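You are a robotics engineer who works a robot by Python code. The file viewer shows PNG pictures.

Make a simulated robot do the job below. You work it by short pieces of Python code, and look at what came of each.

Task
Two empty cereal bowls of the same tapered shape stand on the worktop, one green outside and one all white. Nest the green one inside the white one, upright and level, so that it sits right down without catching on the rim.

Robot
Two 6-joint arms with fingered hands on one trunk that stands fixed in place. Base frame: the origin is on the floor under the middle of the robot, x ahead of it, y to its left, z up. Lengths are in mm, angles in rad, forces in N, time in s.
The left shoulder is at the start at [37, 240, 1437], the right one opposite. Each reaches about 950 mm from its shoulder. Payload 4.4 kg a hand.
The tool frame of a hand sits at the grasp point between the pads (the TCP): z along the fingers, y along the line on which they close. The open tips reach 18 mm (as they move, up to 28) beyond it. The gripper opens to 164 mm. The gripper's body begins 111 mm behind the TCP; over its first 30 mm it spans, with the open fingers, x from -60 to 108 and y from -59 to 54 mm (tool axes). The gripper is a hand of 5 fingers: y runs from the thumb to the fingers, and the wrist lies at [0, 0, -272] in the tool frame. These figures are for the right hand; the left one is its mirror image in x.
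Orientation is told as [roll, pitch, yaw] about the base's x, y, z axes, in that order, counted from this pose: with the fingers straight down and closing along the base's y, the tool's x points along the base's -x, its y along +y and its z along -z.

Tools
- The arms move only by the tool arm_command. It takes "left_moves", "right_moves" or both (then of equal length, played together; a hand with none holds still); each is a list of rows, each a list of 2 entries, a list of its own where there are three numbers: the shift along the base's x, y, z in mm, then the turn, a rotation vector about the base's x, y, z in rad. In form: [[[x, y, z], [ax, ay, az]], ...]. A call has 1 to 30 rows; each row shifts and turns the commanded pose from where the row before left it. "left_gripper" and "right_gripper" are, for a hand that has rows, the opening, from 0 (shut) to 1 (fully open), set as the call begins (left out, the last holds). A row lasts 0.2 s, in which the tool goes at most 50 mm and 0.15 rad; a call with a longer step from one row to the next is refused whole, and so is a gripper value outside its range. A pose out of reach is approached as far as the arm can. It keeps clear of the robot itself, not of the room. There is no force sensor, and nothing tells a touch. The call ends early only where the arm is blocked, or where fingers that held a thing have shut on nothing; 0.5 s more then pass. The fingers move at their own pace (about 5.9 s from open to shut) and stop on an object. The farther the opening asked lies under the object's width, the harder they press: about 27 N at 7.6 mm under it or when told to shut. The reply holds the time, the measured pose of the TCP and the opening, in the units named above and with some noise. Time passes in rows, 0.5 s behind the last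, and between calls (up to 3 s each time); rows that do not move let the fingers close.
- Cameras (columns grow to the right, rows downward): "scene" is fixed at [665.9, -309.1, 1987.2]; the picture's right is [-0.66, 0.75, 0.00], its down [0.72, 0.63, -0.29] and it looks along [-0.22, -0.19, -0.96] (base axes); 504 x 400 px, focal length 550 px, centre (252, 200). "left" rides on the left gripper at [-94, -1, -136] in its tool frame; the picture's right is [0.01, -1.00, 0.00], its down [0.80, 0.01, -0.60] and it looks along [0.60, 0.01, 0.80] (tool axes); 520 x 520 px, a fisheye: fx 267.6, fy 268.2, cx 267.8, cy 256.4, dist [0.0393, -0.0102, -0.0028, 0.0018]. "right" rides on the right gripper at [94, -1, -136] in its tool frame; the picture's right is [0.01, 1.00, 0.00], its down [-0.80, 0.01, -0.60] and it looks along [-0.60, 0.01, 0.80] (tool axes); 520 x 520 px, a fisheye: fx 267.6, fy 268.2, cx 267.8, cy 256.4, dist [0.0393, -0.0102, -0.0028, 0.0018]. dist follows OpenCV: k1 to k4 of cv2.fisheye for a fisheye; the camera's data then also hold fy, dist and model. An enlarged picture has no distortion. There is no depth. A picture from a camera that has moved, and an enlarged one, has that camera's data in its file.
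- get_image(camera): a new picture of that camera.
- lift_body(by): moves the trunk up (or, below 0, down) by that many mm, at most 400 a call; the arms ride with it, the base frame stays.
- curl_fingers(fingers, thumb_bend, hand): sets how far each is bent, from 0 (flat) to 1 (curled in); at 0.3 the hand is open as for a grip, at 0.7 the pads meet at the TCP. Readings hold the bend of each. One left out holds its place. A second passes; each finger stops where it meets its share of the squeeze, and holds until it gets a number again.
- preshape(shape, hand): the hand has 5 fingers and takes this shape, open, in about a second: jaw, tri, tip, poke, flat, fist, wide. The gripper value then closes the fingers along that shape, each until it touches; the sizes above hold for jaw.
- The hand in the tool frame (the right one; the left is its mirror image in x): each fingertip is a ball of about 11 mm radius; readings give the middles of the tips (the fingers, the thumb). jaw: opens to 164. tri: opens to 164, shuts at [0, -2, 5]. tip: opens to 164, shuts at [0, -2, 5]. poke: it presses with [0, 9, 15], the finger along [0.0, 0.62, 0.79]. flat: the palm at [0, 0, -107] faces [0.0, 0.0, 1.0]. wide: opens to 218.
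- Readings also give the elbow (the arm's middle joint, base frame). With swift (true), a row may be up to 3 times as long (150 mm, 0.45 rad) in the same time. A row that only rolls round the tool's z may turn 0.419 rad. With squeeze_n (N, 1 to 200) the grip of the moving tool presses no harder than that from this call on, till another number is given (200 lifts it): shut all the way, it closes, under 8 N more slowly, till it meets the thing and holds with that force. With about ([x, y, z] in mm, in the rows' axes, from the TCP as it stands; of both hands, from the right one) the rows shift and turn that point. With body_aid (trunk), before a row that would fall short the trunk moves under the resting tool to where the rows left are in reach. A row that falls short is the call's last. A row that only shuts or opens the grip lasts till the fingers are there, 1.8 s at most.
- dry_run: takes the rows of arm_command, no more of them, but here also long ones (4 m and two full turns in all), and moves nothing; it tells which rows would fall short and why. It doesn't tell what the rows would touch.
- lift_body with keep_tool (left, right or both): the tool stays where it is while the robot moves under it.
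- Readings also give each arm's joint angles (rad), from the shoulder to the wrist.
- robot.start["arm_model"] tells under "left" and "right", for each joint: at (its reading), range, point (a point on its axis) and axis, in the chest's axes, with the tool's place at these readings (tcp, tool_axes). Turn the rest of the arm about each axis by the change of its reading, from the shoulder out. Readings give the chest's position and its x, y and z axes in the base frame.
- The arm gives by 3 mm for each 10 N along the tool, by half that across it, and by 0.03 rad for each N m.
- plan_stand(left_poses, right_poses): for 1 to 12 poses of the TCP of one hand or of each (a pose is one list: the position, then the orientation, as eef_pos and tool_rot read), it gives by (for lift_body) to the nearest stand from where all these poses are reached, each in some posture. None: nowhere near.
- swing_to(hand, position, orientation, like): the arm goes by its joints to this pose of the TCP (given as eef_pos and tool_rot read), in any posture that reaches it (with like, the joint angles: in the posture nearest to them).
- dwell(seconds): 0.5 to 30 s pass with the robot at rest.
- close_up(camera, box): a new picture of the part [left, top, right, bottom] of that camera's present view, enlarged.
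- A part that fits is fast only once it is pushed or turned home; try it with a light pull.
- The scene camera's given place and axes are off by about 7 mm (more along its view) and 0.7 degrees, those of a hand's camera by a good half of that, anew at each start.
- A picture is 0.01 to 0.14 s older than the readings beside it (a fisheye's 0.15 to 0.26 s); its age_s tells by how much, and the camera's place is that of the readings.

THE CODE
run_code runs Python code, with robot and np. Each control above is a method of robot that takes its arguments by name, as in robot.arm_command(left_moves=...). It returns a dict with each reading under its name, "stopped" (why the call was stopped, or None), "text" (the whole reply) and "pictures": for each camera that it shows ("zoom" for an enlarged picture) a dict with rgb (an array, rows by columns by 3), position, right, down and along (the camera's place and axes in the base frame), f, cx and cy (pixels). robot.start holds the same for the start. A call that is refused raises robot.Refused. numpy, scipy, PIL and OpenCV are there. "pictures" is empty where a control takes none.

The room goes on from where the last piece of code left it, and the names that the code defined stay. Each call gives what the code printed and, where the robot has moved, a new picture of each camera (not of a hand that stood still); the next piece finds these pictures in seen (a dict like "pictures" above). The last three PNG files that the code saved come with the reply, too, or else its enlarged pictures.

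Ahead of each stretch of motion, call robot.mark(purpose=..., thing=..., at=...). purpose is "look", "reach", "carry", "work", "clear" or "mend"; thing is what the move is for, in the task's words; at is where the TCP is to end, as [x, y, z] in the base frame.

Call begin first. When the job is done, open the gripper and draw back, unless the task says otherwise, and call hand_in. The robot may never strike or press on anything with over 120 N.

Request:
begin()

```text
The code runs in /workdir/runs/start0.
time_s: 0.0
left_eef_pos: [633.9, 84.5, 985.4]
left_tool_rot: [0.003, 0.001, -0.001]
left_grip_width: 163.8
left_shape: jaw
left_bend: [0.3, 0.3]
left_fingertips: [[-42.2, 92.5, 6.0], [-13.5, 93.4, 5.6], [13.6, 93.3, 6.7], [42.7, 92.8, 5.7], [0.2, -96.9, 3.4]]
left_joint angles: [0.892, -0.054, 0.0, 0.941, 0.072, -1.775, 1.859]
left_elbow: [314.0, 176.5, 1223.6]
right_eef_pos: [352.7, -439.3, 1135.5]
right_tool_rot: [0.002, 0.004, 0.003]
right_grip_width: 163.9
right_shape: jaw
right_bend: [0.3, 0.3]
right_fingertips: [[43.5, 93.5, 6.8], [14.1, 92.8, 7.1], [-14.1, 93.4, 7.1], [-42.9, 93.1, 6.5], [-0.5, -96.3, 4.1]]
right_joint angles: [0.042, 1.422, 0.0, 2.152, -1.676, 1.682, 2.161]
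right_elbow: [55.2, -591.0, 1378.9]
trunk travel left (down, up): [-681.0, 61.0]
chest position: [8.4, -4.1, 1427.5]
chest axes: [[1.0, 0.0002, -0.0066], [-0.0002, 1.0, 0.0031], [0.0066, -0.0031, 1.0]]
at 0 s; pictures: scene, right, left
```

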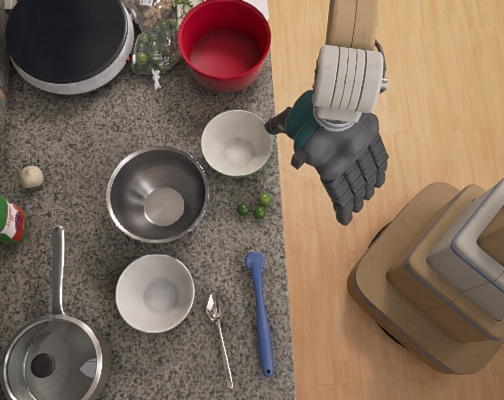

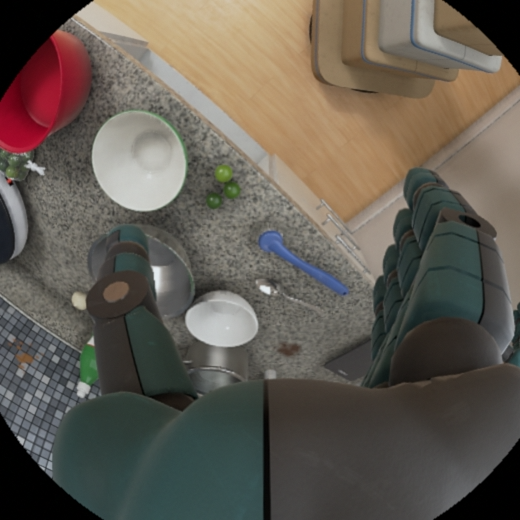

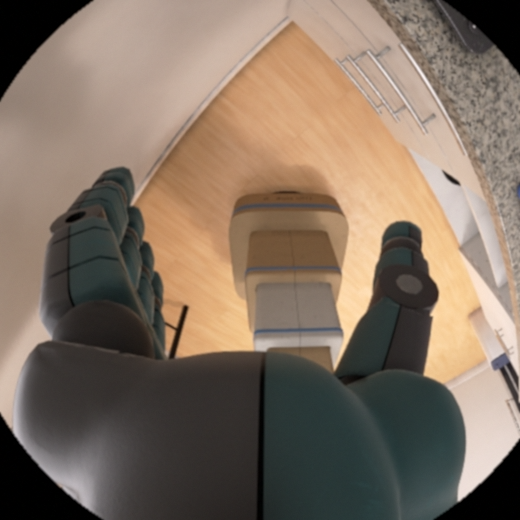

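```python
from PIL import Image
import json
S=robot.start
for k,v in S.items():
    if k not in('pictures','text'): print(k,v)
for c,p in S['pictures'].items():
    print(c,{k:v for k,v in p.items() if k!='rgb'})
Image.fromarray(S['pictures']['scene']['rgb']).resize((1512,1200),Image.LANCZOS).save('s.png')
zg=robot.close_up(camera='scene',box=[187,95,287,195])['pictures']['zoom']
zw=robot.close_up(camera='scene',box=[105,243,205,343])['pictures']['zoom']
for z in (zg,zw): print(z['rgb'].shape,{k:v for k,v in z.items() if k!='rgb'})
Image.fromarray(zg['rgb']).save('zg.png');Image.fromarray(zw['rgb']).save('zw.png')
```

```text
stopped None
time_s 0.0
left_eef_pos [633.9, 84.5, 985.4]
left_tool_rot [0.003, 0.001, -0.001]
left_grip_width 163.8
left_shape jaw
left_bend [0.3, 0.3]
left_fingertips [[-42.2, 92.5, 6.0], [-13.5, 93.4, 5.6], [13.6, 93.3, 6.7], [42.7, 92.8, 5.7], [0.2, -96.9, 3.4]]
left_joint angles [0.892, -0.054, 0.0, 0.941, 0.072, -1.775, 1.859]
left_elbow [314.0, 176.5, 1223.6]
right_eef_pos [352.7, -439.3, 1135.5]
right_tool_rot [0.002, 0.004, 0.003]
right_grip_width 163.9
right_shape jaw
right_bend [0.3, 0.3]
right_fingertips [[43.5, 93.5, 6.8], [14.1, 92.8, 7.1], [-14.1, 93.4, 7.1], [-42.9, 93.1, 6.5], [-0.5, -96.3, 4.1]]
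right_joint angles [0.042, 1.422, 0.0, 2.152, -1.676, 1.682, 2.161]
right_elbow [55.2, -591.0, 1378.9]
trunk travel left (down, up) [-681.0, 61.0]
chest position [8.4, -4.1, 1427.5]
chest axes [[1.0, 0.0002, -0.0066], [-0.0002, 1.0, 0.0031], [0.0066, -0.0031, 1.0]]
arm_model {'left': {'at': [0.89169, -0.05358, 0.0, 0.93986, 0.07121, -1.77448, 1.85947], 'range': [[-1.15192, 2.96706], [-0.40143, 2.56563], [0.0, 0.0], [0.03491, 2.51327], [-2.86234, 2.86234], [-2.00713, 2.00713], [-3.00197, 3.00197]], 'point': [[11.8, 174.8, 0.6], [28.3, 244.5, 8.0], [106.2, 227.6, -62.0], [307.0, 181.3, -202.5], [411.8, 152.5, -210.2], [619.7, 91.0, -162.6], [620.3, 90.7, -217.6]], 'axis': [[0.0017, -0.9562, -0.2926], [0.6238, -0.2277, 0.7477], [0.0, 0.0, 0.0], [-0.2691, -0.9607, -0.0681], [-0.9366, 0.2775, -0.2141], [-0.2844, -0.9587, 0.0014], [-0.0112, 0.0047, 0.9999]], 'slides': [False, False, False, False, False, False, False], 'tcp': [622.7, 89.7, -434.6], 'tool_axes': [[-0.9999, -0.0004, -0.0112], [-0.0003, 1.0, -0.0047], [0.0112, -0.0047, -0.9999]]}, 'right': {'at': [0.04171, 1.42297, 0.0, 2.15164, -1.67552, 1.68302, 2.16002], 'range': [[-1.15192, 2.96706], [-0.40143, 2.56563], [0.0, 0.0], [0.03491, 2.51327], [-2.86234, 2.86234], [-2.00713, 2.00713], [-3.00197, 3.00197]], 'point': [[11.8, -166.0, 1.7], [12.7, -238.0, 1.9], [14.7, -342.9, -13.3], [50.2, -587.5, -47.5], [153.7, -555.0, -38.2], [336.7, -432.2, -12.3], [337.2, -432.4, -67.3]], 'axis': [[-0.0017, -0.9544, 0.2985], [-0.9989, -0.0125, -0.0456], [0.0, 0.0, 0.0], [-0.0433, -0.1444, 0.9886], [0.8247, 0.5533, 0.117], [-0.5563, 0.831, -0.0087], [0.009, -0.0044, -0.9999]], 'slides': [False, False, False, False, False, False, False], 'tcp': [339.2, -433.3, -284.2], 'tool_axes': [[-1.0, -0.0008, -0.009], [-0.0007, 1.0, -0.0044], [0.009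, -0.0044, -0.9999]]}}
scene {'position': array([ 665.9, -309.1, 1987.2]), 'right': array([-0.6598,  0.7514,  0.    ]), 'down': array([ 0.7199,  0.6322, -0.2863]), 'along': array([-0.2152, -0.1889, -0.9581]), 'f': 549.5, 'cx': 252.0, 'cy': 200.0, 'age_s': 0.093}
right {'position': array([ 258.6, -441.2, 1272.2]), 'right': array([-1.270e-02,  9.999e-01,  9.000e-04]), 'down': array([0.802 , 0.0096, 0.5972]), 'along': array([ 0.5972,  0.0083, -0.802 ]), 'f': 267.6, 'cx': 267.8, 'cy': 256.4, 'fy': 268.2, 'dist': array([ 0.0393, -0.0102, -0.0028,  0.0018]), 'model': 'fisheye', 'age_s': 0.182}
left {'position': array([ 727.2,   81.8, 1121.5]), 'right': array([-1.090e-02, -9.999e-01, -9.000e-04]), 'down': array([-0.7991,  0.0082,  0.601 ]), 'along': array([-0.601 ,  0.0074, -0.7992]), 'f': 267.6, 'cx': 267.8, 'cy': 256.4, 'fy': 268.2, 'dist': array([ 0.0393, -0.0102, -0.0028,  0.0018]), 'model': 'fisheye', 'age_s': 0.16}
(400, 504, 3) {'position': array([ 665.9, -309.1, 1987.2]), 'right': array([-0.6598,  0.7514,  0.    ]), 'down': array([ 0.7199,  0.6322, -0.2863]), 'along': array([-0.2152, -0.1889, -0.9581]), 'f': 2198.0, 'cx': 312.0, 'cy': 420.0, 'age_s': 0.093}
(400, 504, 3) {'position': array([ 665.9, -309.1, 1987.2]), 'right': array([-0.6598,  0.7514,  0.    ]), 'down': array([ 0.7199,  0.6322, -0.2863]), 'along': array([-0.2152, -0.1889, -0.9581]), 'f': 2198.0, 'cx': 640.0, 'cy': -172.0, 'age_s': 0.093}
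at 0 s; pictures: s.png, zg.png, zw.png
```

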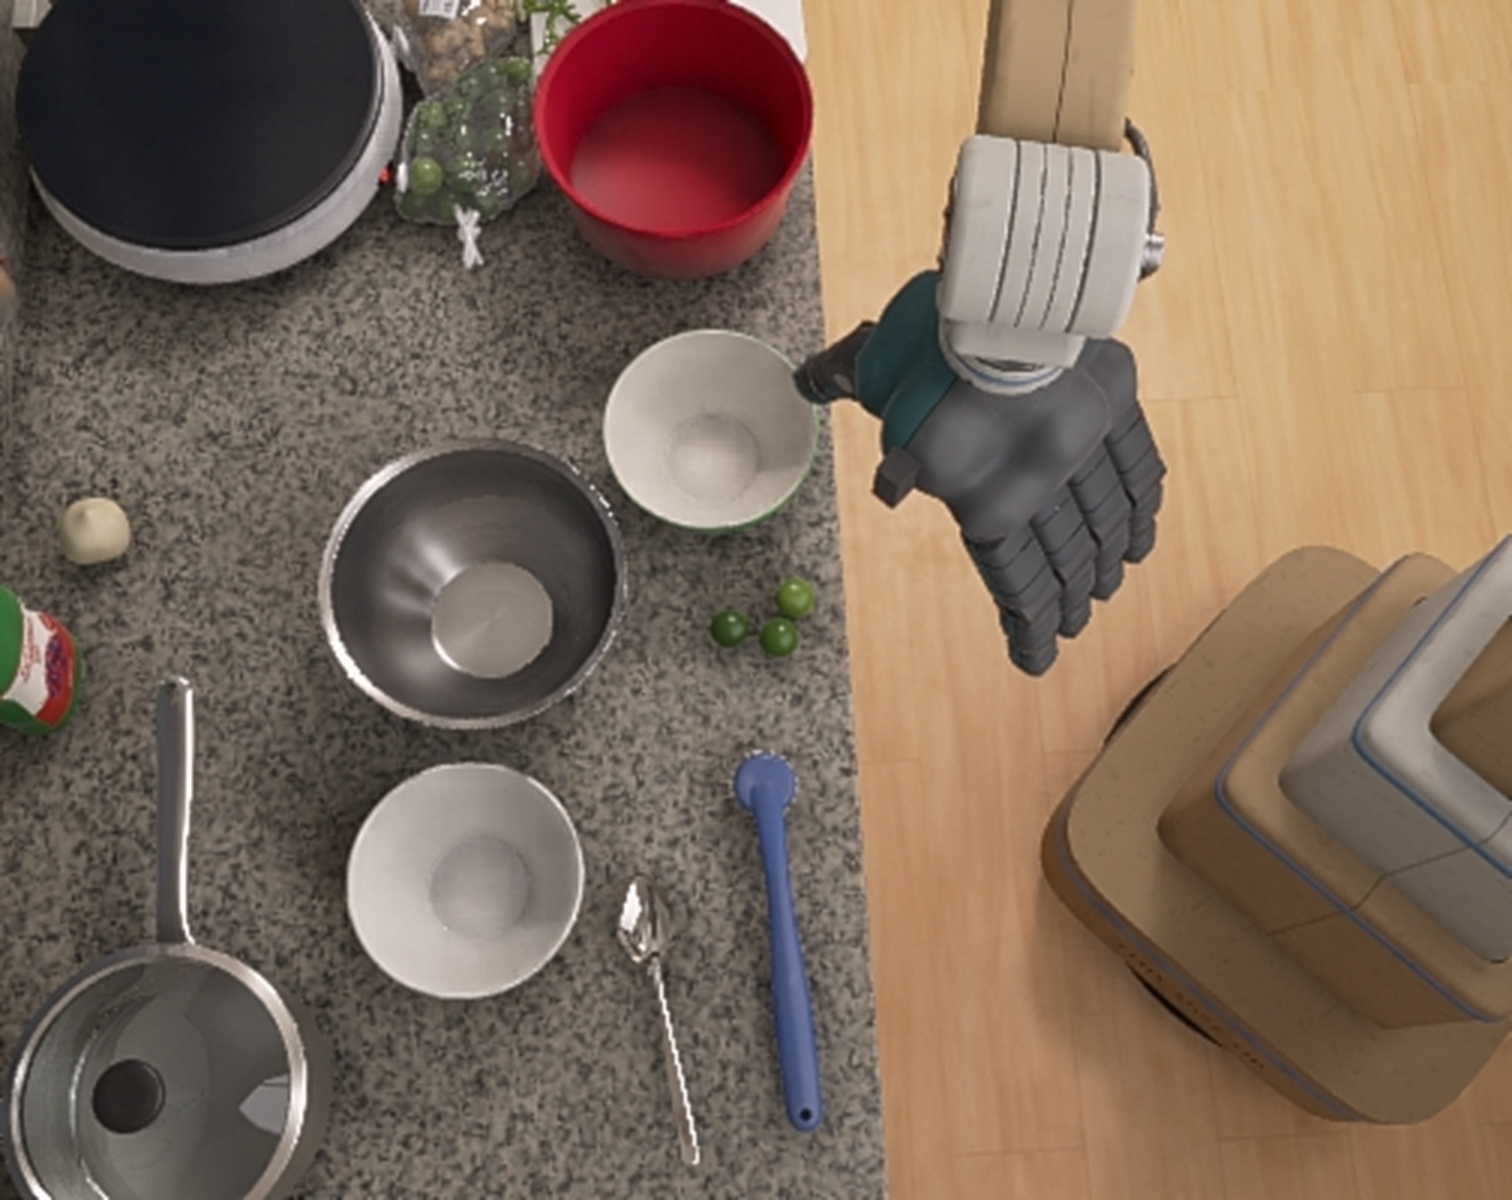

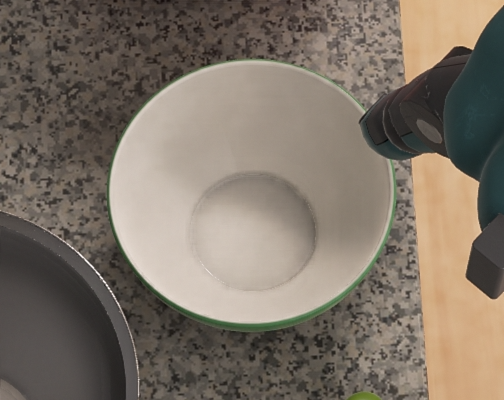

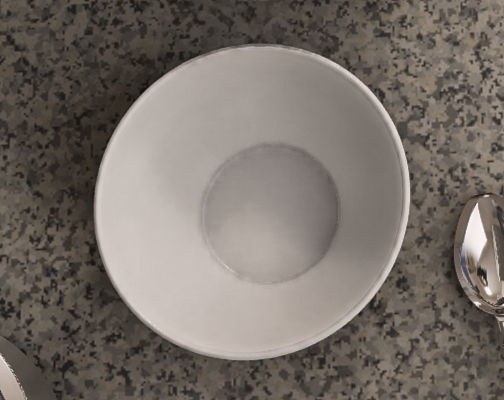

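```python
rg=robot.close_up(camera='right',box=[75,95,205,225])['pictures']['zoom']
rw=robot.close_up(camera='right',box=[172,268,272,368])['pictures']['zoom']
for z in (rg,rw): print(z['rgb'].shape,{k:v for k,v in z.items() if k!='rgb'})
Image.fromarray(rg['rgb']).resize((1040,1040),Image.LANCZOS).save('rg.png');Image.fromarray(rw['rgb']).resize((1040,1040),Image.LANCZOS).save('rw.png')
Image.fromarray(S['pictures']['right']['rgb']).resize((1300,1300),Image.LANCZOS).save('r.png')
```

```text
(520, 520, 3) {'position': array([ 258.6, -441.2, 1272.2]), 'right': array([-1.270e-02,  9.999e-01,  9.000e-04]), 'down': array([0.802 , 0.0096, 0.5972]), 'along': array([ 0.5972,  0.0083, -0.802 ]), 'f': 684.6, 'cx': 683.8, 'cy': 586.4, 'age_s': 0.182}
(520, 520, 3) {'position': array([ 258.6, -441.2, 1272.2]), 'right': array([-1.270e-02,  9.999e-01,  9.000e-04]), 'down': array([0.802 , 0.0096, 0.5972]), 'along': array([ 0.5972,  0.0083, -0.802 ]), 'f': 1254.0, 'cx': 496.3, 'cy': -54.3, 'age_s': 0.182}
at 0 s; pictures: rg.png, rw.png, r.png
```

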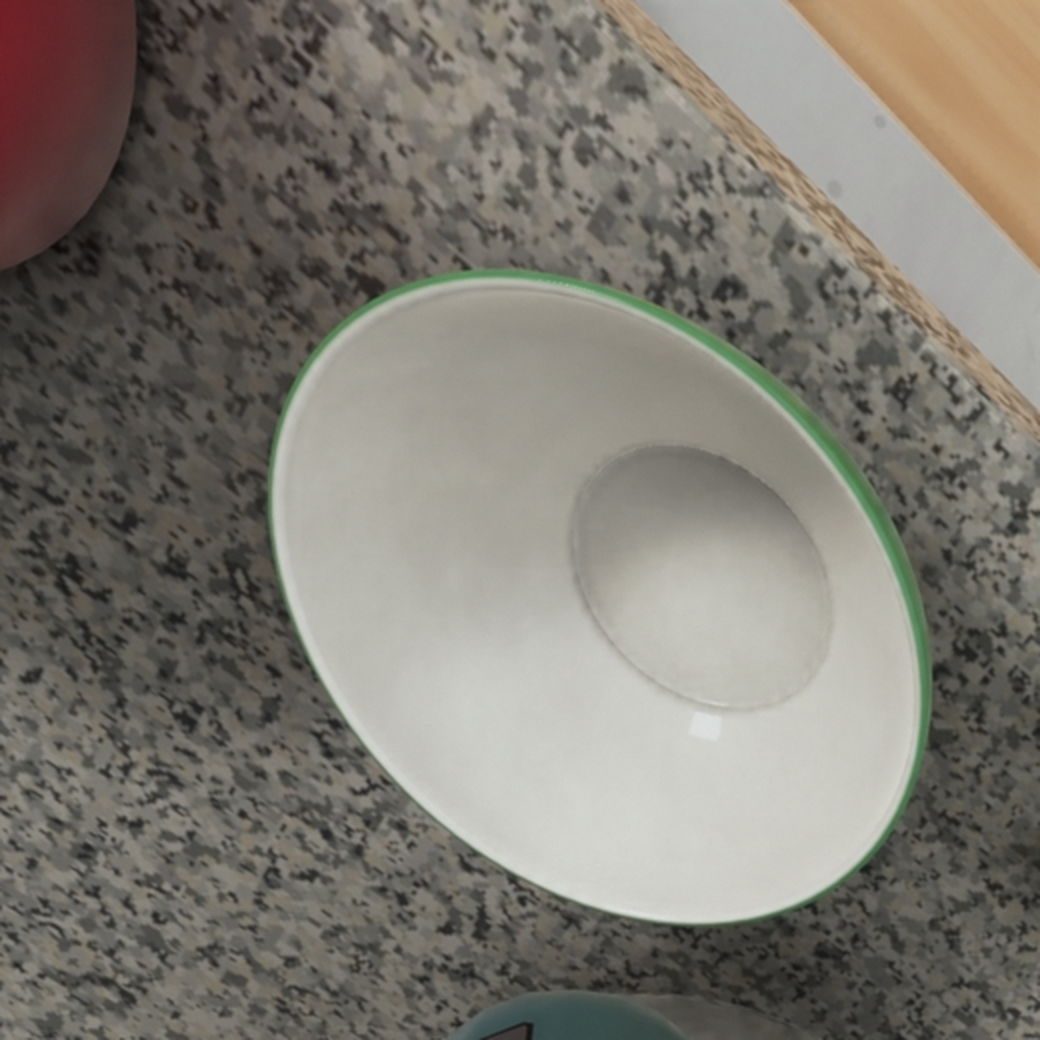

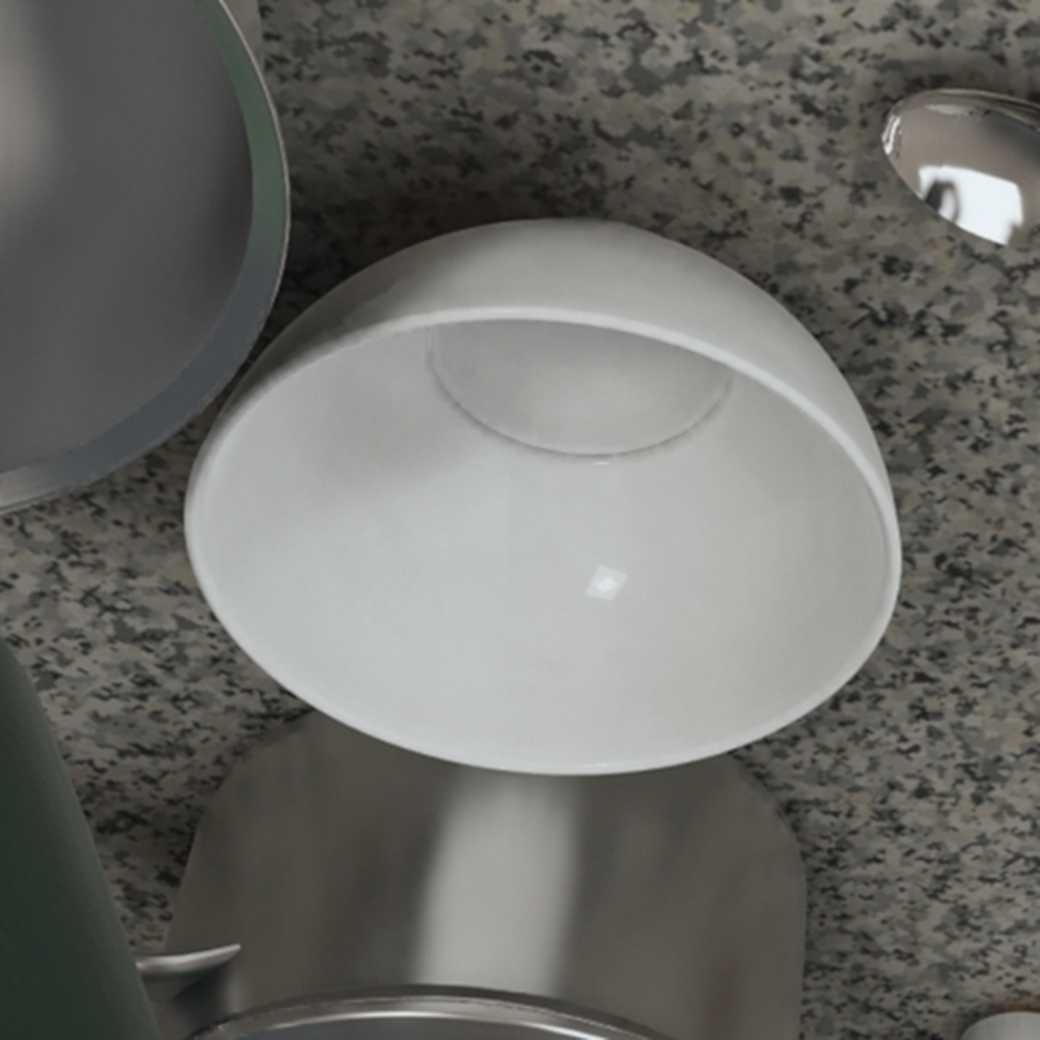

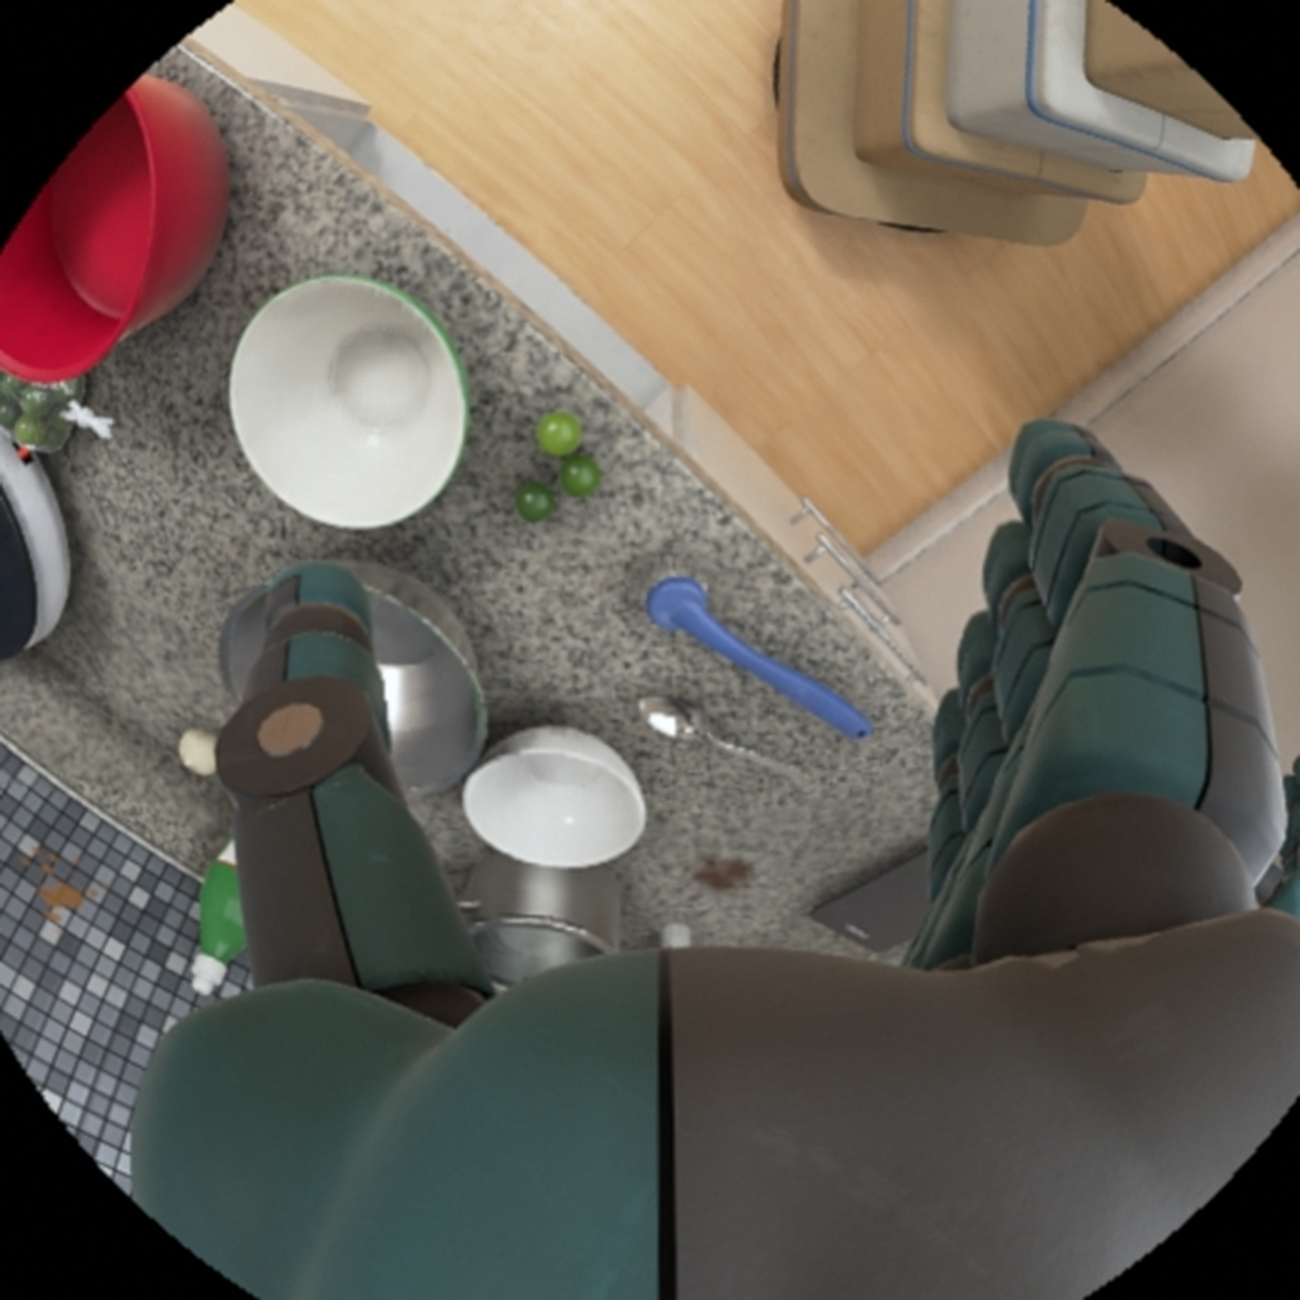

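```python
import cv2
from scipy.optimize import least_squares
from scipy.spatial.transform import Rotation as Rot
from scipy.ndimage import map_coordinates, gaussian_filter
def camR(p):
    M=np.array([p['right'],p['down'],p['along']],float)
    u,s,vt=np.linalg.svd(M); return u@vt
def ray(p,uv):
    uv=np.atleast_2d(np.array(uv,float))
    if p.get('model')=='fisheye':
        x=(uv[:,0]-p['cx'])/p['f'];y=(uv[:,1]-p['cy'])/p['fy'];td=np.hypot(x,y);t=td.copy();k=p['dist']
        for _ in range(20): t=td/(1+k[0]*t**2+k[1]*t**4+k[2]*t**6+k[3]*t**8)
        d=np.c_[np.sin(t)*x/td,np.sin(t)*y/td,np.cos(t)]
    else:
        d=np.c_[(uv[:,0]-p['cx'])/p['f'],(uv[:,1]-p['cy'])/p['f'],np.ones(len(uv))]
    d=d@camR(p); return d/np.linalg.norm(d,axis=1)[:,None]
def proj(p,X):
    c=(np.atleast_2d(X)-p['position'])@camR(p).T
    if p.get('model')=='fisheye':
        r=np.hypot(c[:,0],c[:,1]);t=np.arctan2(r,c[:,2]);k=p['dist'];td=t*(1+k[0]*t**2+k[1]*t**4+k[2]*t**6+k[3]*t**8)
        return np.c_[p['cx']+p['f']*td*c[:,0]/r,p['cy']+p['fy']*td*c[:,1]/r]
    return np.c_[p['cx']+p['f']*c[:,0]/c[:,2],p['cy']+p['f']*c[:,1]/c[:,2]]
def onz(p,uv,z):
    d=ray(p,uv);return p['position']+d*((z-p['position'][2])/d[:,2])[:,None]
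def tri(obs):
    A=np.zeros((3,3));b=np.zeros(3)
    for p,uv in obs:
        d=ray(p,uv)[0];M=np.eye(3)-np.outer(d,d);A+=M;b+=M@p['position']
    X=np.linalg.solve(A,b)
    return X,[np.linalg.norm(np.cross(X-p['position'],ray(p,uv)[0])) for p,uv in obs]
def fitc(obs,x0):
    def f(x): return np.concatenate([np.linalg.norm(onz(p,uv,x[2])[:,:2]-x[:2],axis=1)-x[3] for p,uv in obs])
    r=least_squares(f,x0);return r.x,np.sqrt(np.mean(r.fun**2))
def fitz(p,uv,z):
    P=onz(p,uv,z)[:,:2]
    r=least_squares(lambda x:np.linalg.norm(P-x[:2],axis=1)-x[2],[*P.mean(0),70]);return r.x.round(1),np.sqrt(np.mean(r.fun**2)).round(2)
g_s=[(109,200),(122,138),(170,83),(250,60),(320,74),(396,190),(385,243),(330,304),(255,326),(190,314),(130,263)]
g_r=np.array([(269,500),(290,395),(370,303),(490,271),(620,297),(760,380),(870,503),(928,690),(900,815),(820,895),(700,926),(550,893),(400,790),(305,650)])/2
w_s=[(94,215),(110,135),(170,71),(255,44),(340,66),(395,125),(410,195),(385,280),(320,340),(245,360),(170,341),(112,283)]
w_r=np.array([(185,525),(215,432),(300,358),(420,314),(520,305),(650,325),(780,385),(870,470),(901,570),(870,660),(760,742),(580,775),(400,747),(260,668),(200,590)])/2
np.set_printoptions(suppress=True,precision=3,linewidth=150)
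print('green',fitc([(zg,g_s),(rg,g_r)],[340,-590,900,75]))
print('white',fitc([(zw,w_s),(rw,w_r)],[680,-540,900,75]))
for z in (880,900,920,940):
    print(z,fitz(zg,g_s,z),fitz(rg,g_r,z),fitz(zw,w_s,z),fitz(rw,w_r,z))
gb_s=[(191,230),(210,188),(255,171),(300,190),(317,230),(298,273),(255,291),(210,273)]
gb_r=np.array([(572,540),(595,472),(670,443),(770,485),(832,610),(810,680),(735,711),(640,675),(590,610)])/2
wb_s=[(201,212),(222,162),(270,142),(320,162),(340,212),(320,263),(270,284),(222,263)]
wb_r=np.array([(427,345),(445,392),(500,435),(590,458),(680,436),(730,385)])/2
print('gb',fitc([(zg,gb_s),(rg,gb_r)],[340,-590,850,35]))
print('wb',fitc([(zw,wb_s),(rw,wb_r)],[680,-540,850,35]))
sc=S['pictures']['scene'];rc=S['pictures']['right']
for a,b in [((794,598),(559,433)),((779,637),(579,475)),((730,628),(535,501)),((805,1114),(861,731)),((96,530),(200,752))]:
    print(tri([(sc,np.array(a)/3),(rc,np.array(b)/2.5)]))
```

```text
green (array([ 355.682, -622.176,  931.062,   74.671]), np.float64(0.4756224906316218))
white (array([ 689.702, -531.888,  931.728,   75.455]), np.float64(1.8732798277938312))
880 (array([ 340.8, -637.6,   78. ]), np.float64(0.25)) (array([ 370.2, -649. ,   86.1]), np.float64(0.49)) (array([ 690.8, -545.8,   78.9]), np.float64(0.4)) (array([ 755.3, -543.2,   87.2]), np.float64(0.87))
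900 (array([ 346.7, -631.7,   76.6]), np.float64(0.24)) (array([ 364.5, -638.4,   81.7]), np.float64(0.46)) (array([ 690.3, -541.5,   77.5]), np.float64(0.39)) (array([ 730. , -538. ,   82.8]), np.float64(0.83))
920 (array([ 352.5, -625.8,   75.2]), np.float64(0.24)) (array([ 358.8, -627.8,   77.3]), np.float64(0.44)) (array([ 689.9, -537.2,   76.1]), np.float64(0.39)) (array([ 704.7, -532.8,   78.3]), np.float64(0.78))
940 (array([ 358.4, -619.8,   73.8]), np.float64(0.23)) (array([ 353.1, -617.2,   72.9]), np.float64(0.41)) (array([ 689.4, -532.9,   74.6]), np.float64(0.38)) (array([ 679.3, -527.6,   73.9]), np.float64(0.74))
gb (array([ 355.907, -622.73 ,  873.22 ,   34.526]), np.float64(0.5320573803787724))
wb (array([ 689.687, -532.879,  873.214,   35.005]), np.float64(1.9563493377511931))
(array([ 396.351, -509.154,  870.761]), [np.float64(0.8403215609678684), np.float64(0.8403215609681434)])
(array([ 425.006, -498.027,  871.365]), [np.float64(1.0548192201962376), np.float64(1.0548192201960307)])
(array([ 442.948, -528.233,  871.783]), [np.float64(0.9495898839237021), np.float64(0.9495898839236516)])
(array([ 653.766, -273.66 ,  869.806]), [np.float64(3.068483476999131), np.float64(3.0684834769990714)])
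(array([ 688.418, -907.175,  887.596]), [np.float64(2.392685891914903), np.float64(2.3926858919149323)])
at 0 s; pictures: none, as the robot has not moved
```

```python
st_s=np.array([(320,585),(360,490),(470,440),(580,478),(628,580),(585,680),(475,730),(365,690)])/3
st_r=np.array([(222,650),(232,607),(370,587),(430,620),(470,670),(487,720),(470,770),(425,793)])/2.5
print('steel',fitc([(sc,st_s),(rc,st_r)],[560,-670,950,105]))
rd_s=np.array([(534,115),(570,30),(770,22),(813,110),(770,200),(675,238),(575,200)])/3
rd_r=np.array([(135,90),(153,150),(155,230),(135,310),(100,365),(50,383),(5,368)])/2.5
print('red',fitc([(sc,rd_s),(rc,rd_r)],[240,-780,980,100]))
a=robot.close_up(camera='scene',box=[255,80,400,230])['pictures']['zoom']
Image.fromarray(a['rgb']).resize((1260,1000),Image.LANCZOS).save('a.png')
b=robot.close_up(camera='right',box=[350,150,520,390])['pictures']['zoom']
Image.fromarray(b['rgb']).resize((1040,1040),Image.LANCZOS).save('b.png')
c=robot.close_up(camera='right',box=[50,210,230,410])['pictures']['zoom']
Image.fromarray(c['rgb']).resize((1040,1040),Image.LANCZOS).save('c.png')
for z in (a,b,c): print({k:v for k,v in z.items() if k in('f','cx','cy')})
```

```text
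steel (array([ 546.987, -658.714,  955.51 ,  100.176]), np.float64(1.3970701751267542))
red (array([ 201.889, -794.496,  962.84 ,  100.519]), np.float64(1.3074648694190545))
{'f': 1465.3, 'cx': 50.7, 'cy': 320.0}
{'f': 375.3, 'cx': -79.5, 'cy': 224.0}
{'f': 491.1, 'cx': 587.4, 'cy': 108.1}
at 0 s; pictures: a.png, b.png, c.png
```

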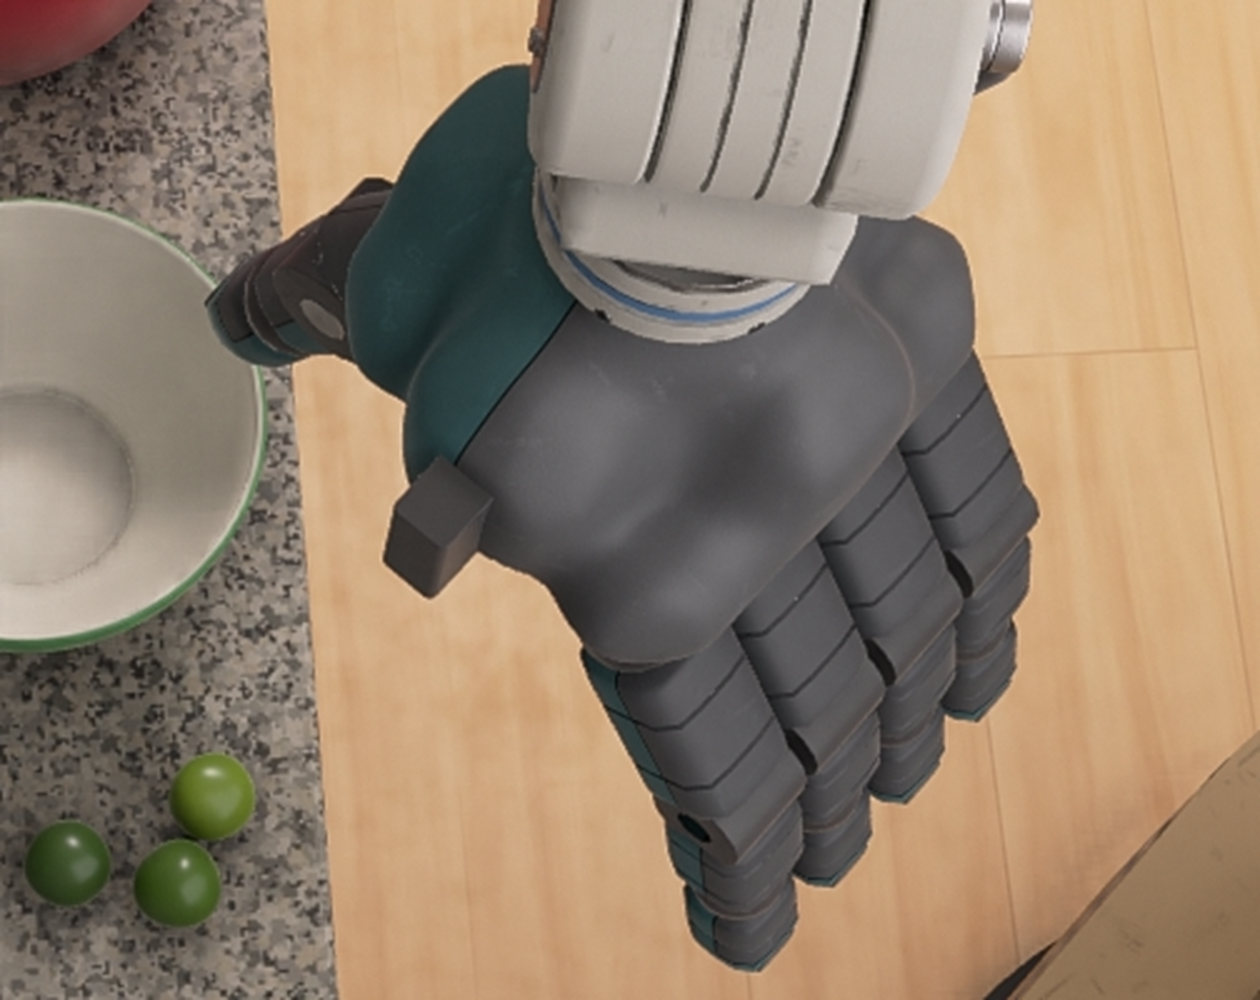

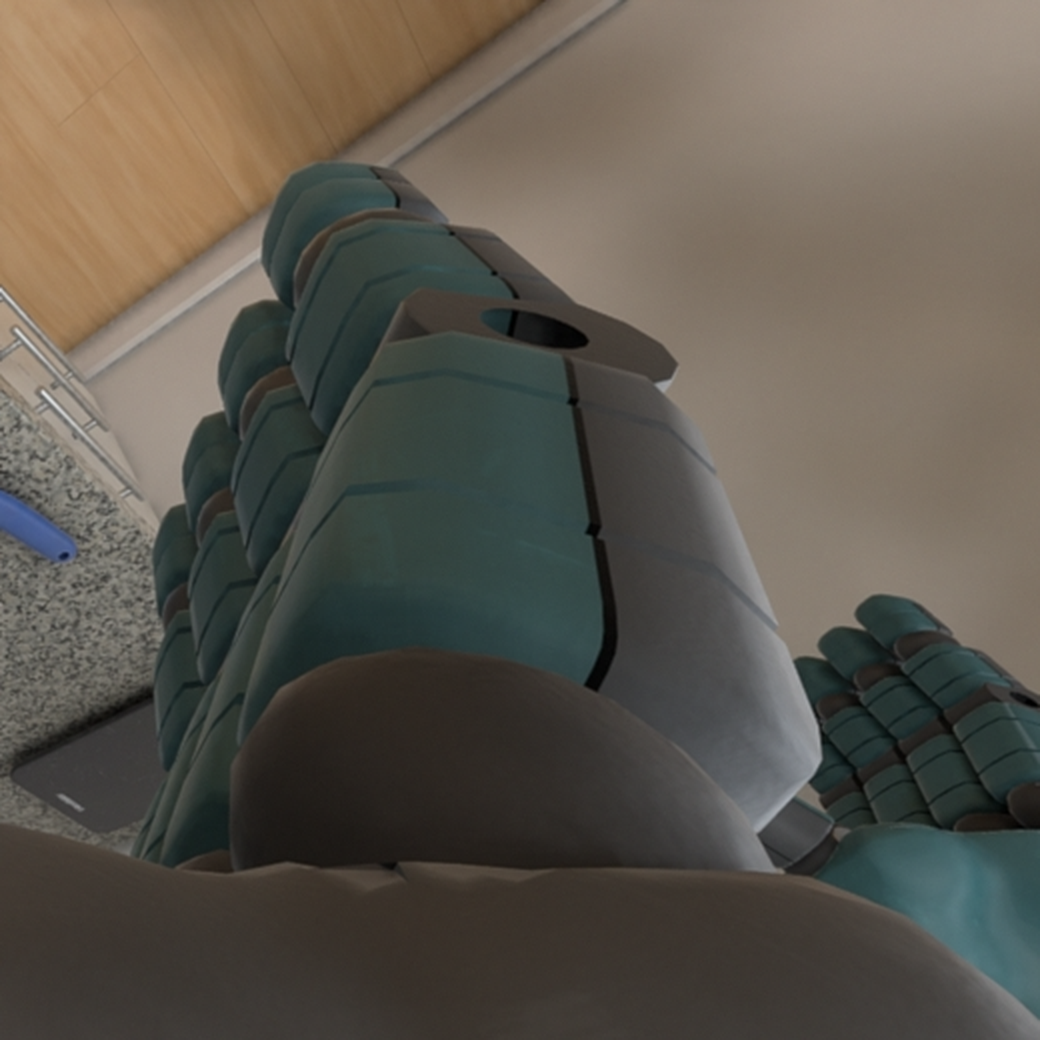

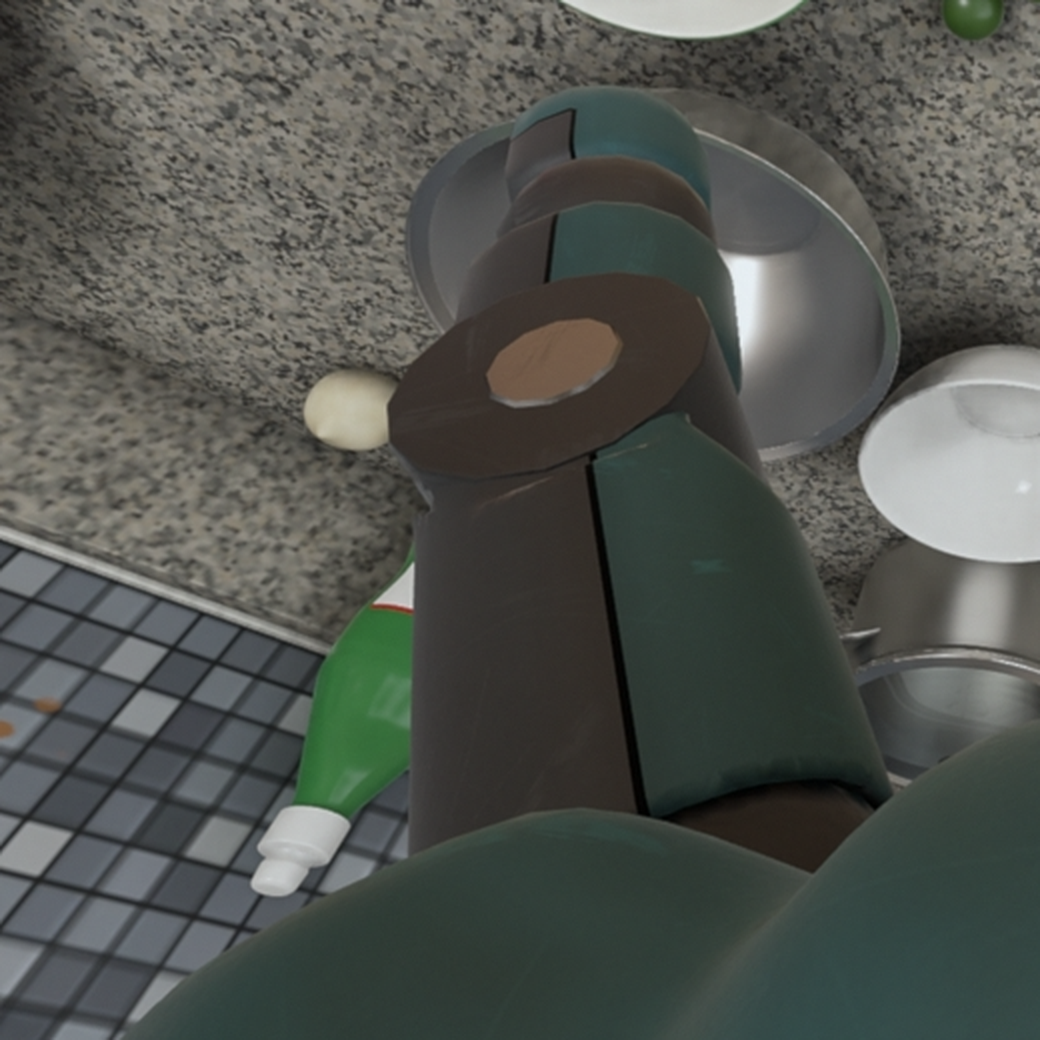

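```python
R0=np.diag([-1.,1,-1])
def toolR(rpy): return Rot.from_euler('xyz',rpy).as_matrix()@R0
Rt=toolR(S['right_tool_rot']);Pt=np.array(S['right_eef_pos'])
def ontoolx(p,uv,x,Rt=Rt,Pt=Pt):
    d=ray(p,uv)[0]@Rt;o=(p['position']-Pt)@Rt
    return (o+d*(x-o[0])/d[0]).round(1)
print('finger PIP',ontoolx(b,(535/2,328/2),56),'DIP',ontoolx(b,(420/2,218/2),55),'tip seam',ontoolx(b,(372/2,170/2),52), 'seam prox',ontoolx(b,(610/2,630/2),57))
print('thumb MCP',ontoolx(c,(553/2,360/2),16),'DIP',ontoolx(c,(570/2,185/2),12),'tip',ontoolx(c,(573/2,110/2),10),'prox',ontoolx(c,(645/2,810/2),15))
for nm,o in [('fPIP',[(a,(694/2.5,828/2.5)),(b,(535/2,328/2))]),('tMCP',[(a,(321/2.5,318/2.5)),(c,(553/2,360/2))])]:
    X,e=tri(o);print(nm,(X-Pt)@Rt,e)
G=np.array([355.7,-622.2,931.]);W=np.array([689.7,-531.9,931.5])
for yaw in (0,0.3,0.5,0.72,1.0):
    y=np.array([-np.sin(yaw),np.cos(yaw)])
    tg=G[:2]-y*110;tw=W[:2]-y*105
    print(yaw,'thumb->red',np.linalg.norm(tg-[201.9,-794.5])-100.5-12,'->steel',np.linalg.norm(tg-[547,-658.7])-100-12,' at white ->steel',np.linalg.norm(tw-[547,-658.7])-112)
    print(robot.plan_stand(right_poses=[[G[0],G[1],930,0,0,yaw],[G[0],G[1],1070,0,0,yaw],[W[0],W[1],1070,0,0,yaw],[W[0],W[1],945,0,0,yaw]])['text'])
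    print(robot.dry_run(right_moves=[[[3,-183,-140],[0,0,yaw]],[[0,0,-65],[0,0,0]],[[0,0,140],[0,0,0]],[[334,90,0],[0,0,0]],[[0,0,-125],[0,0,0]]])['text'])
```

```text
finger PIP [ 56.   76.  -61.6] DIP [ 55.   86.8 -24.1] tip seam [ 52.  100.4  10.4] seam prox [  57.    48.2 -104.9]
thumb MCP [ 16.  -69.5 -59. ] DIP [ 12.  -88.3 -19.9] tip [  10.  -100.5    4.3] prox [  15.   -40.1 -104.4]
fPIP [-1.721 96.109 -7.639] [np.float64(44.37030631616886), np.float64(44.370306316168914)]
tMCP [ -4.976 -80.587 -38.55 ] [np.float64(5.968996270217818), np.float64(5.968996270217913)]
0 thumb->red 53.43893455123782 ->steel 92.93398937218785  at white ->steel 32.35556795634872
by: None
right hand would fall short: row 4, 5 (row 4: the arm is stretched; short by 46.0 mm and 0.0 rad; no clear posture reaches the last pose from here; with body_aid the robot looks for a place from which the rows are in reach)
right fingertips at the last pose, as now bent (base frame): [[643.0, -440.0, 941.0], [672.0, -440.0, 941.0], [700.0, -440.0, 941.0], [729.0, -440.0, 941.0], [687.0, -629.0, 944.0]]
0.3 thumb->red 85.56051286361412 ->steel 60.972034082889394  at white ->steel 63.737542945677234
by: None
right hand would fall short: row 4, 5 (row 4: the arm is stretched; short by 46.0 mm and 0.0 rad; no clear posture reaches the last pose from here; it does with the tool turned by [-0.244, -0.471, 0.0] rad about the base axes; with body_aid the robot looks for a place from which the rows are in reach)
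right fingertips at the last pose, as now bent (base frame): [[618.0, -457.0, 941.0], [646.0, -448.0, 941.0], [672.0, -440.0, 941.0], [700.0, -431.0, 941.0], [715.0, -624.0, 944.0]]
0.5 thumb->red 107.49529070685884 ->steel 39.00943285213617  at white ->steel 84.12548701618394
by: None
right hand would fall short: row 4, 5 (row 4: the arm is stretched; short by 46.0 mm and 0.0 rad; no clear posture reaches the last pose from here; it does with the tool turned by [-0.14, -0.506, 0.0] rad about the base axes; with body_aid the robot looks for a place from which the rows are in reach)
right fingertips at the last pose, as now bent (base frame): [[604.0, -472.0, 941.0], [630.0, -458.0, 941.0], [654.0, -444.0, 941.0], [680.0, -430.0, 941.0], [733.0, -617.0, 944.0]]
0.72 thumb->red 130.922927827294 ->steel 15.436559473359921  at white ->steel 105.27224284156819
by: None
right hand would fall short: row 4, 5 (row 4: the arm is stretched; short by 46.0 mm and 0.0 rad; no clear posture reaches the last pose from here; with body_aid the robot looks for a place from which the rows are in reach)
right fingertips at the last pose, as now bent (base frame): [[593.0, -491.0, 941.0], [615.0, -472.0, 941.0], [636.0, -454.0, 941.0], [657.0, -434.0, 941.0], [750.0, -605.0, 944.0]]
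1.0 thumb->red 158.4853188564323 ->steel -10.633513342654965  at white ->steel 129.44506870317608
by: None
right hand would fall short: row 4, 5 (row 4: the arm is stretched; short by 48.0 mm and 0.0 rad; no clear posture reaches the last pose from here; it does with the tool turned by [-0.279, -0.436, 0.0] rad about the base axes; with body_aid the robot looks for a place from which the rows are in reach)
right fingertips at the last pose, as now bent (base frame): [[585.0, -519.0, 941.0], [601.0, -494.0, 941.0], [616.0, -471.0, 941.0], [631.0, -446.0, 941.0], [767.0, -585.0, 944.0]]
at 0 s; pictures: scene
```

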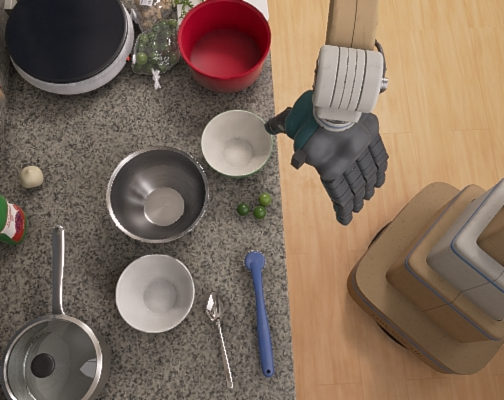

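```python
for th in (0.38,0.42,0.46):
    print(th,robot.dry_run(right_moves=[[[4,-183,-150],[0,-th,0]],[[0,0,-60],[0,0,0]],[[0,0,130],[0,0,0]],[[334,90,0],[0,0,0]],[[0,0,-120],[0,0,0]],[[6,-6,-6],[0,0,0]]])['text'])
```

```text
0.38 right hand would fall short: row 3 (row 3: the arm can't take that pose from this posture; short by 25.0 mm and 0.0 rad; another posture of the arm reaches the last pose; with body_aid the robot looks for a place from which the rows are in reach)
right fingertips at the last pose, as now bent (base frame): [[656.0, -446.0, 910.0], [683.0, -446.0, 921.0], [709.0, -446.0, 931.0], [736.0, -446.0, 942.0], [695.0, -635.0, 928.0]]
0.42 right hand would fall short: row 3 (row 3: the arm can't take that pose from this posture; short by 29.0 mm and 0.0 rad; another posture of the arm reaches the last pose; with body_aid the robot looks for a place from which the rows are in reach)
right fingertips at the last pose, as now bent (base frame): [[657.0, -446.0, 908.0], [684.0, -446.0, 920.0], [709.0, -446.0, 932.0], [736.0, -446.0, 943.0], [695.0, -635.0, 928.0]]
0.46 right hand would fall short: row 1, 3 (row 1: the arm can't take that pose from this posture; short by 145.0 mm and 0.279 rad; another posture of the arm reaches the last pose; with body_aid the robot looks for a place from which the rows are in reach)
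right fingertips at the last pose, as now bent (base frame): [[658.0, -446.0, 907.0], [684.0, -446.0, 920.0], [709.0, -446.0, 932.0], [735.0, -446.0, 945.0], [695.0, -635.0, 929.0]]
at 0 s; pictures: scene
```

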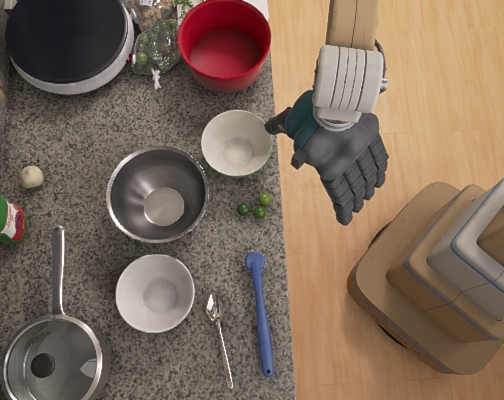

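```python
M=S['arm_model']['right'];Cp=np.array(S['chest position']);Ca=np.array(S['chest axes']).T
def fk(q,Cp=Cp,Ca=Ca):
    p=np.array(M['tcp']);R=np.array(M['tool_axes']).T;el=np.array(M['point'][3])
    for i in range(6,-1,-1):
        if i==2: continue
        r=Rot.from_rotvec(np.array(M['axis'][i])*(q[i]-M['at'][i])).as_matrix();o=np.array(M['point'][i])
        p=o+r@(p-o);R=r@R
        if i<3: el=o+r@(el-o)
    return Cp+Ca@p,Ca@R,Cp+Ca@el
idx=[0,1,3,4,5,6];rng=np.array(M['range'])[idx]
def ik(P,R,q0):
    def f(x):
        q=np.zeros(7);q[idx]=x;p,r,_=fk(q)
        return np.r_[p-P,300*Rot.from_matrix(r@R.T).as_rotvec()]
    r=least_squares(f,np.clip(np.array(q0)[idx],rng[:,0]+1e-4,rng[:,1]-1e-4),bounds=(rng[:,0],rng[:,1]))
    q=np.zeros(7);q[idx]=r.x
    return q,np.linalg.norm(r.fun),np.linalg.svd(r.jac)[1][-1]
def sim(wps,q,n=4,verbose=True):
    P,R,_=fk(q);out=[]
    for p,rpy in wps:
        R2=toolR(rpy);rv=Rot.from_matrix(R2@R.T).as_rotvec()
        for s in np.linspace(0,1,n+1)[1:]:
            pp=P+s*(np.array(p)-P)
            q,e,sv=ik(pp,Rot.from_rotvec(rv*s).as_matrix()@R,q);out.append((e,sv))
            if verbose: print(pp.round(0),q[idx].round(2),round(e,1),round(sv),fk(q)[2].round(0))
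        P=np.array(p,float);R=R2
    return np.array(out)
q0=np.array(S['right_joint angles'])
for yg in (0,-0.25):
    print('yaw',yg)
    sim([([357,-622,985],[0,-.42,yg]),([357,-622,926],[0,-.42,yg]),([360,-615,1000],[0,-.42,yg]),([520,-480,1030],[0,-.42,0]),([690,-532,1030],[0,-.42,0]),([690,-532,938],[0,-.42,0])],q0,n=3)
```

```text
yaw 0
[ 350. -498. 1088.] [-0.4   1.79  2.07 -1.62  0.99  2.02] 0.0 15 [  30. -590. 1498.]
[ 353. -560. 1037.] [-0.58  1.73  1.93 -1.69  0.71  1.87] 0.0 27 [   7. -593. 1480.]
[ 357. -622.  985.] [-0.54  1.45  1.72 -1.73  0.66  1.57] 0.0 66 [ -39. -591. 1393.]
[ 357. -622.  965.] [-0.49  1.35  1.69 -1.8   0.71  1.54] 0.0 72 [ -45. -585. 1360.]
[ 357. -622.  946.] [-0.45  1.27  1.65 -1.85  0.75  1.5 ] 0.0 75 [ -48. -577. 1331.]
[ 357. -622.  926.] [-0.41  1.19  1.61 -1.89  0.77  1.46] 0.0 78 [ -49. -568. 1306.]
[ 358. -620.  951.] [-0.46  1.28  1.67 -1.85  0.74  1.52] 0.0 75 [ -48. -579. 1337.]
[ 359. -617.  975.] [-0.51  1.39  1.72 -1.79  0.7   1.57] 0.0 70 [ -42. -588. 1373.]
[ 360. -615. 1000.] [-0.57  1.53  1.76 -1.7   0.61  1.62] 0.0 61 [ -30. -594. 1418.]
[ 413. -570. 1010.] [-0.32  1.33  1.81 -1.93  0.92  1.74] 0.0 82 [ -13. -585. 1345.]
[ 467. -525. 1020.] [-0.08  1.12  1.81 -2.11  1.19  1.78] 0.0 98 [  30. -561. 1272.]
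[ 520. -480. 1030.] [ 0.12  0.91  1.77 -2.28  1.4   1.77] 0.0 113 [  89. -520. 1218.]
[ 577. -497. 1030.] [ 0.3   0.83  1.55 -2.33  1.42  1.64] 0.0 130 [ 145. -497. 1213.]
[ 633. -515. 1030.] [ 0.48  0.77  1.27 -2.38  1.39  1.5 ] 0.0 114 [ 202. -473. 1224.]
[ 690. -532. 1030.] [ 0.69  0.72  0.92 -2.44  1.31  1.35] 0.0 82 [ 264. -445. 1256.]
[ 690. -532.  999.] [ 0.69  0.69  0.85 -2.45  1.24  1.32] 0.0 76 [ 265. -437. 1249.]
[ 690. -532.  969.] [ 0.69  0.66  0.76 -2.46  1.16  1.27] 0.0 66 [ 269. -428. 1245.]
[ 690. -532.  938.] [ 0.72  0.63  0.63 -2.46  1.07  1.22] 0.0 53 [ 277. -418. 1246.]
yaw -0.25
[ 350. -498. 1088.] [-0.36  1.74  2.09 -1.68  1.07  2.13] 0.0 20 [  25. -593. 1481.]
[ 353. -560. 1037.] [-0.54  1.68  1.97 -1.83  0.8   2.14] 0.0 31 [   2. -594. 1465.]
[ 357. -622.  985.] [-0.53  1.43  1.8  -2.    0.71  2.04] 0.0 73 [ -40. -590. 1387.]
[ 357. -622.  965.] [-0.48  1.33  1.77 -2.05  0.77  1.99] 0.0 79 [ -47. -583. 1352.]
[ 357. -622.  946.] [-0.45  1.24  1.73 -2.09  0.8   1.93] 0.0 83 [ -51. -574. 1323.]
[ 357. -622.  926.] [-0.42  1.17  1.69 -2.13  0.82  1.89] 0.0 85 [ -53. -564. 1298.]
[ 358. -620.  951.] [-0.45  1.26  1.75 -2.09  0.8   1.95] 0.0 83 [ -50. -576. 1329.]
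[ 359. -617.  975.] [-0.5   1.37  1.8  -2.04  0.76  2.03] 0.0 78 [ -44. -586. 1365.]
[ 360. -615. 1000.] [-0.56  1.5   1.84 -1.98  0.68  2.1 ] 0.0 62 [ -32. -593. 1411.]
[ 413. -570. 1010.] [-0.3   1.3   1.86 -2.07  0.97  2.  ] 0.0 82 [ -13. -583. 1335.]
[ 467. -525. 1020.] [-0.07  1.1   1.83 -2.17  1.22  1.89] 0.0 98 [  31. -558. 1267.]
[ 520. -480. 1030.] [ 0.12  0.91  1.77 -2.28  1.4   1.77] 0.0 113 [  89. -520. 1218.]
[ 577. -497. 1030.] [ 0.3   0.83  1.55 -2.33  1.42  1.64] 0.0 130 [ 145. -497. 1213.]
[ 633. -515. 1030.] [ 0.48  0.77  1.27 -2.38  1.39  1.5 ] 0.0 114 [ 202. -473. 1224.]
[ 690. -532. 1030.] [ 0.69  0.72  0.92 -2.44  1.31  1.35] 0.0 82 [ 264. -445. 1256.]
[ 690. -532.  999.] [ 0.69  0.69  0.85 -2.45  1.24  1.32] 0.0 76 [ 265. -437. 1249.]
[ 690. -532.  969.] [ 0.69  0.66  0.76 -2.46  1.16  1.27] 0.0 66 [ 269. -428. 1245.]
[ 690. -532.  938.] [ 0.72  0.63  0.63 -2.46  1.07  1.22] 0.0 53 [ 277. -418. 1246.]
at 0 s; pictures: none, as the robot has not moved
```

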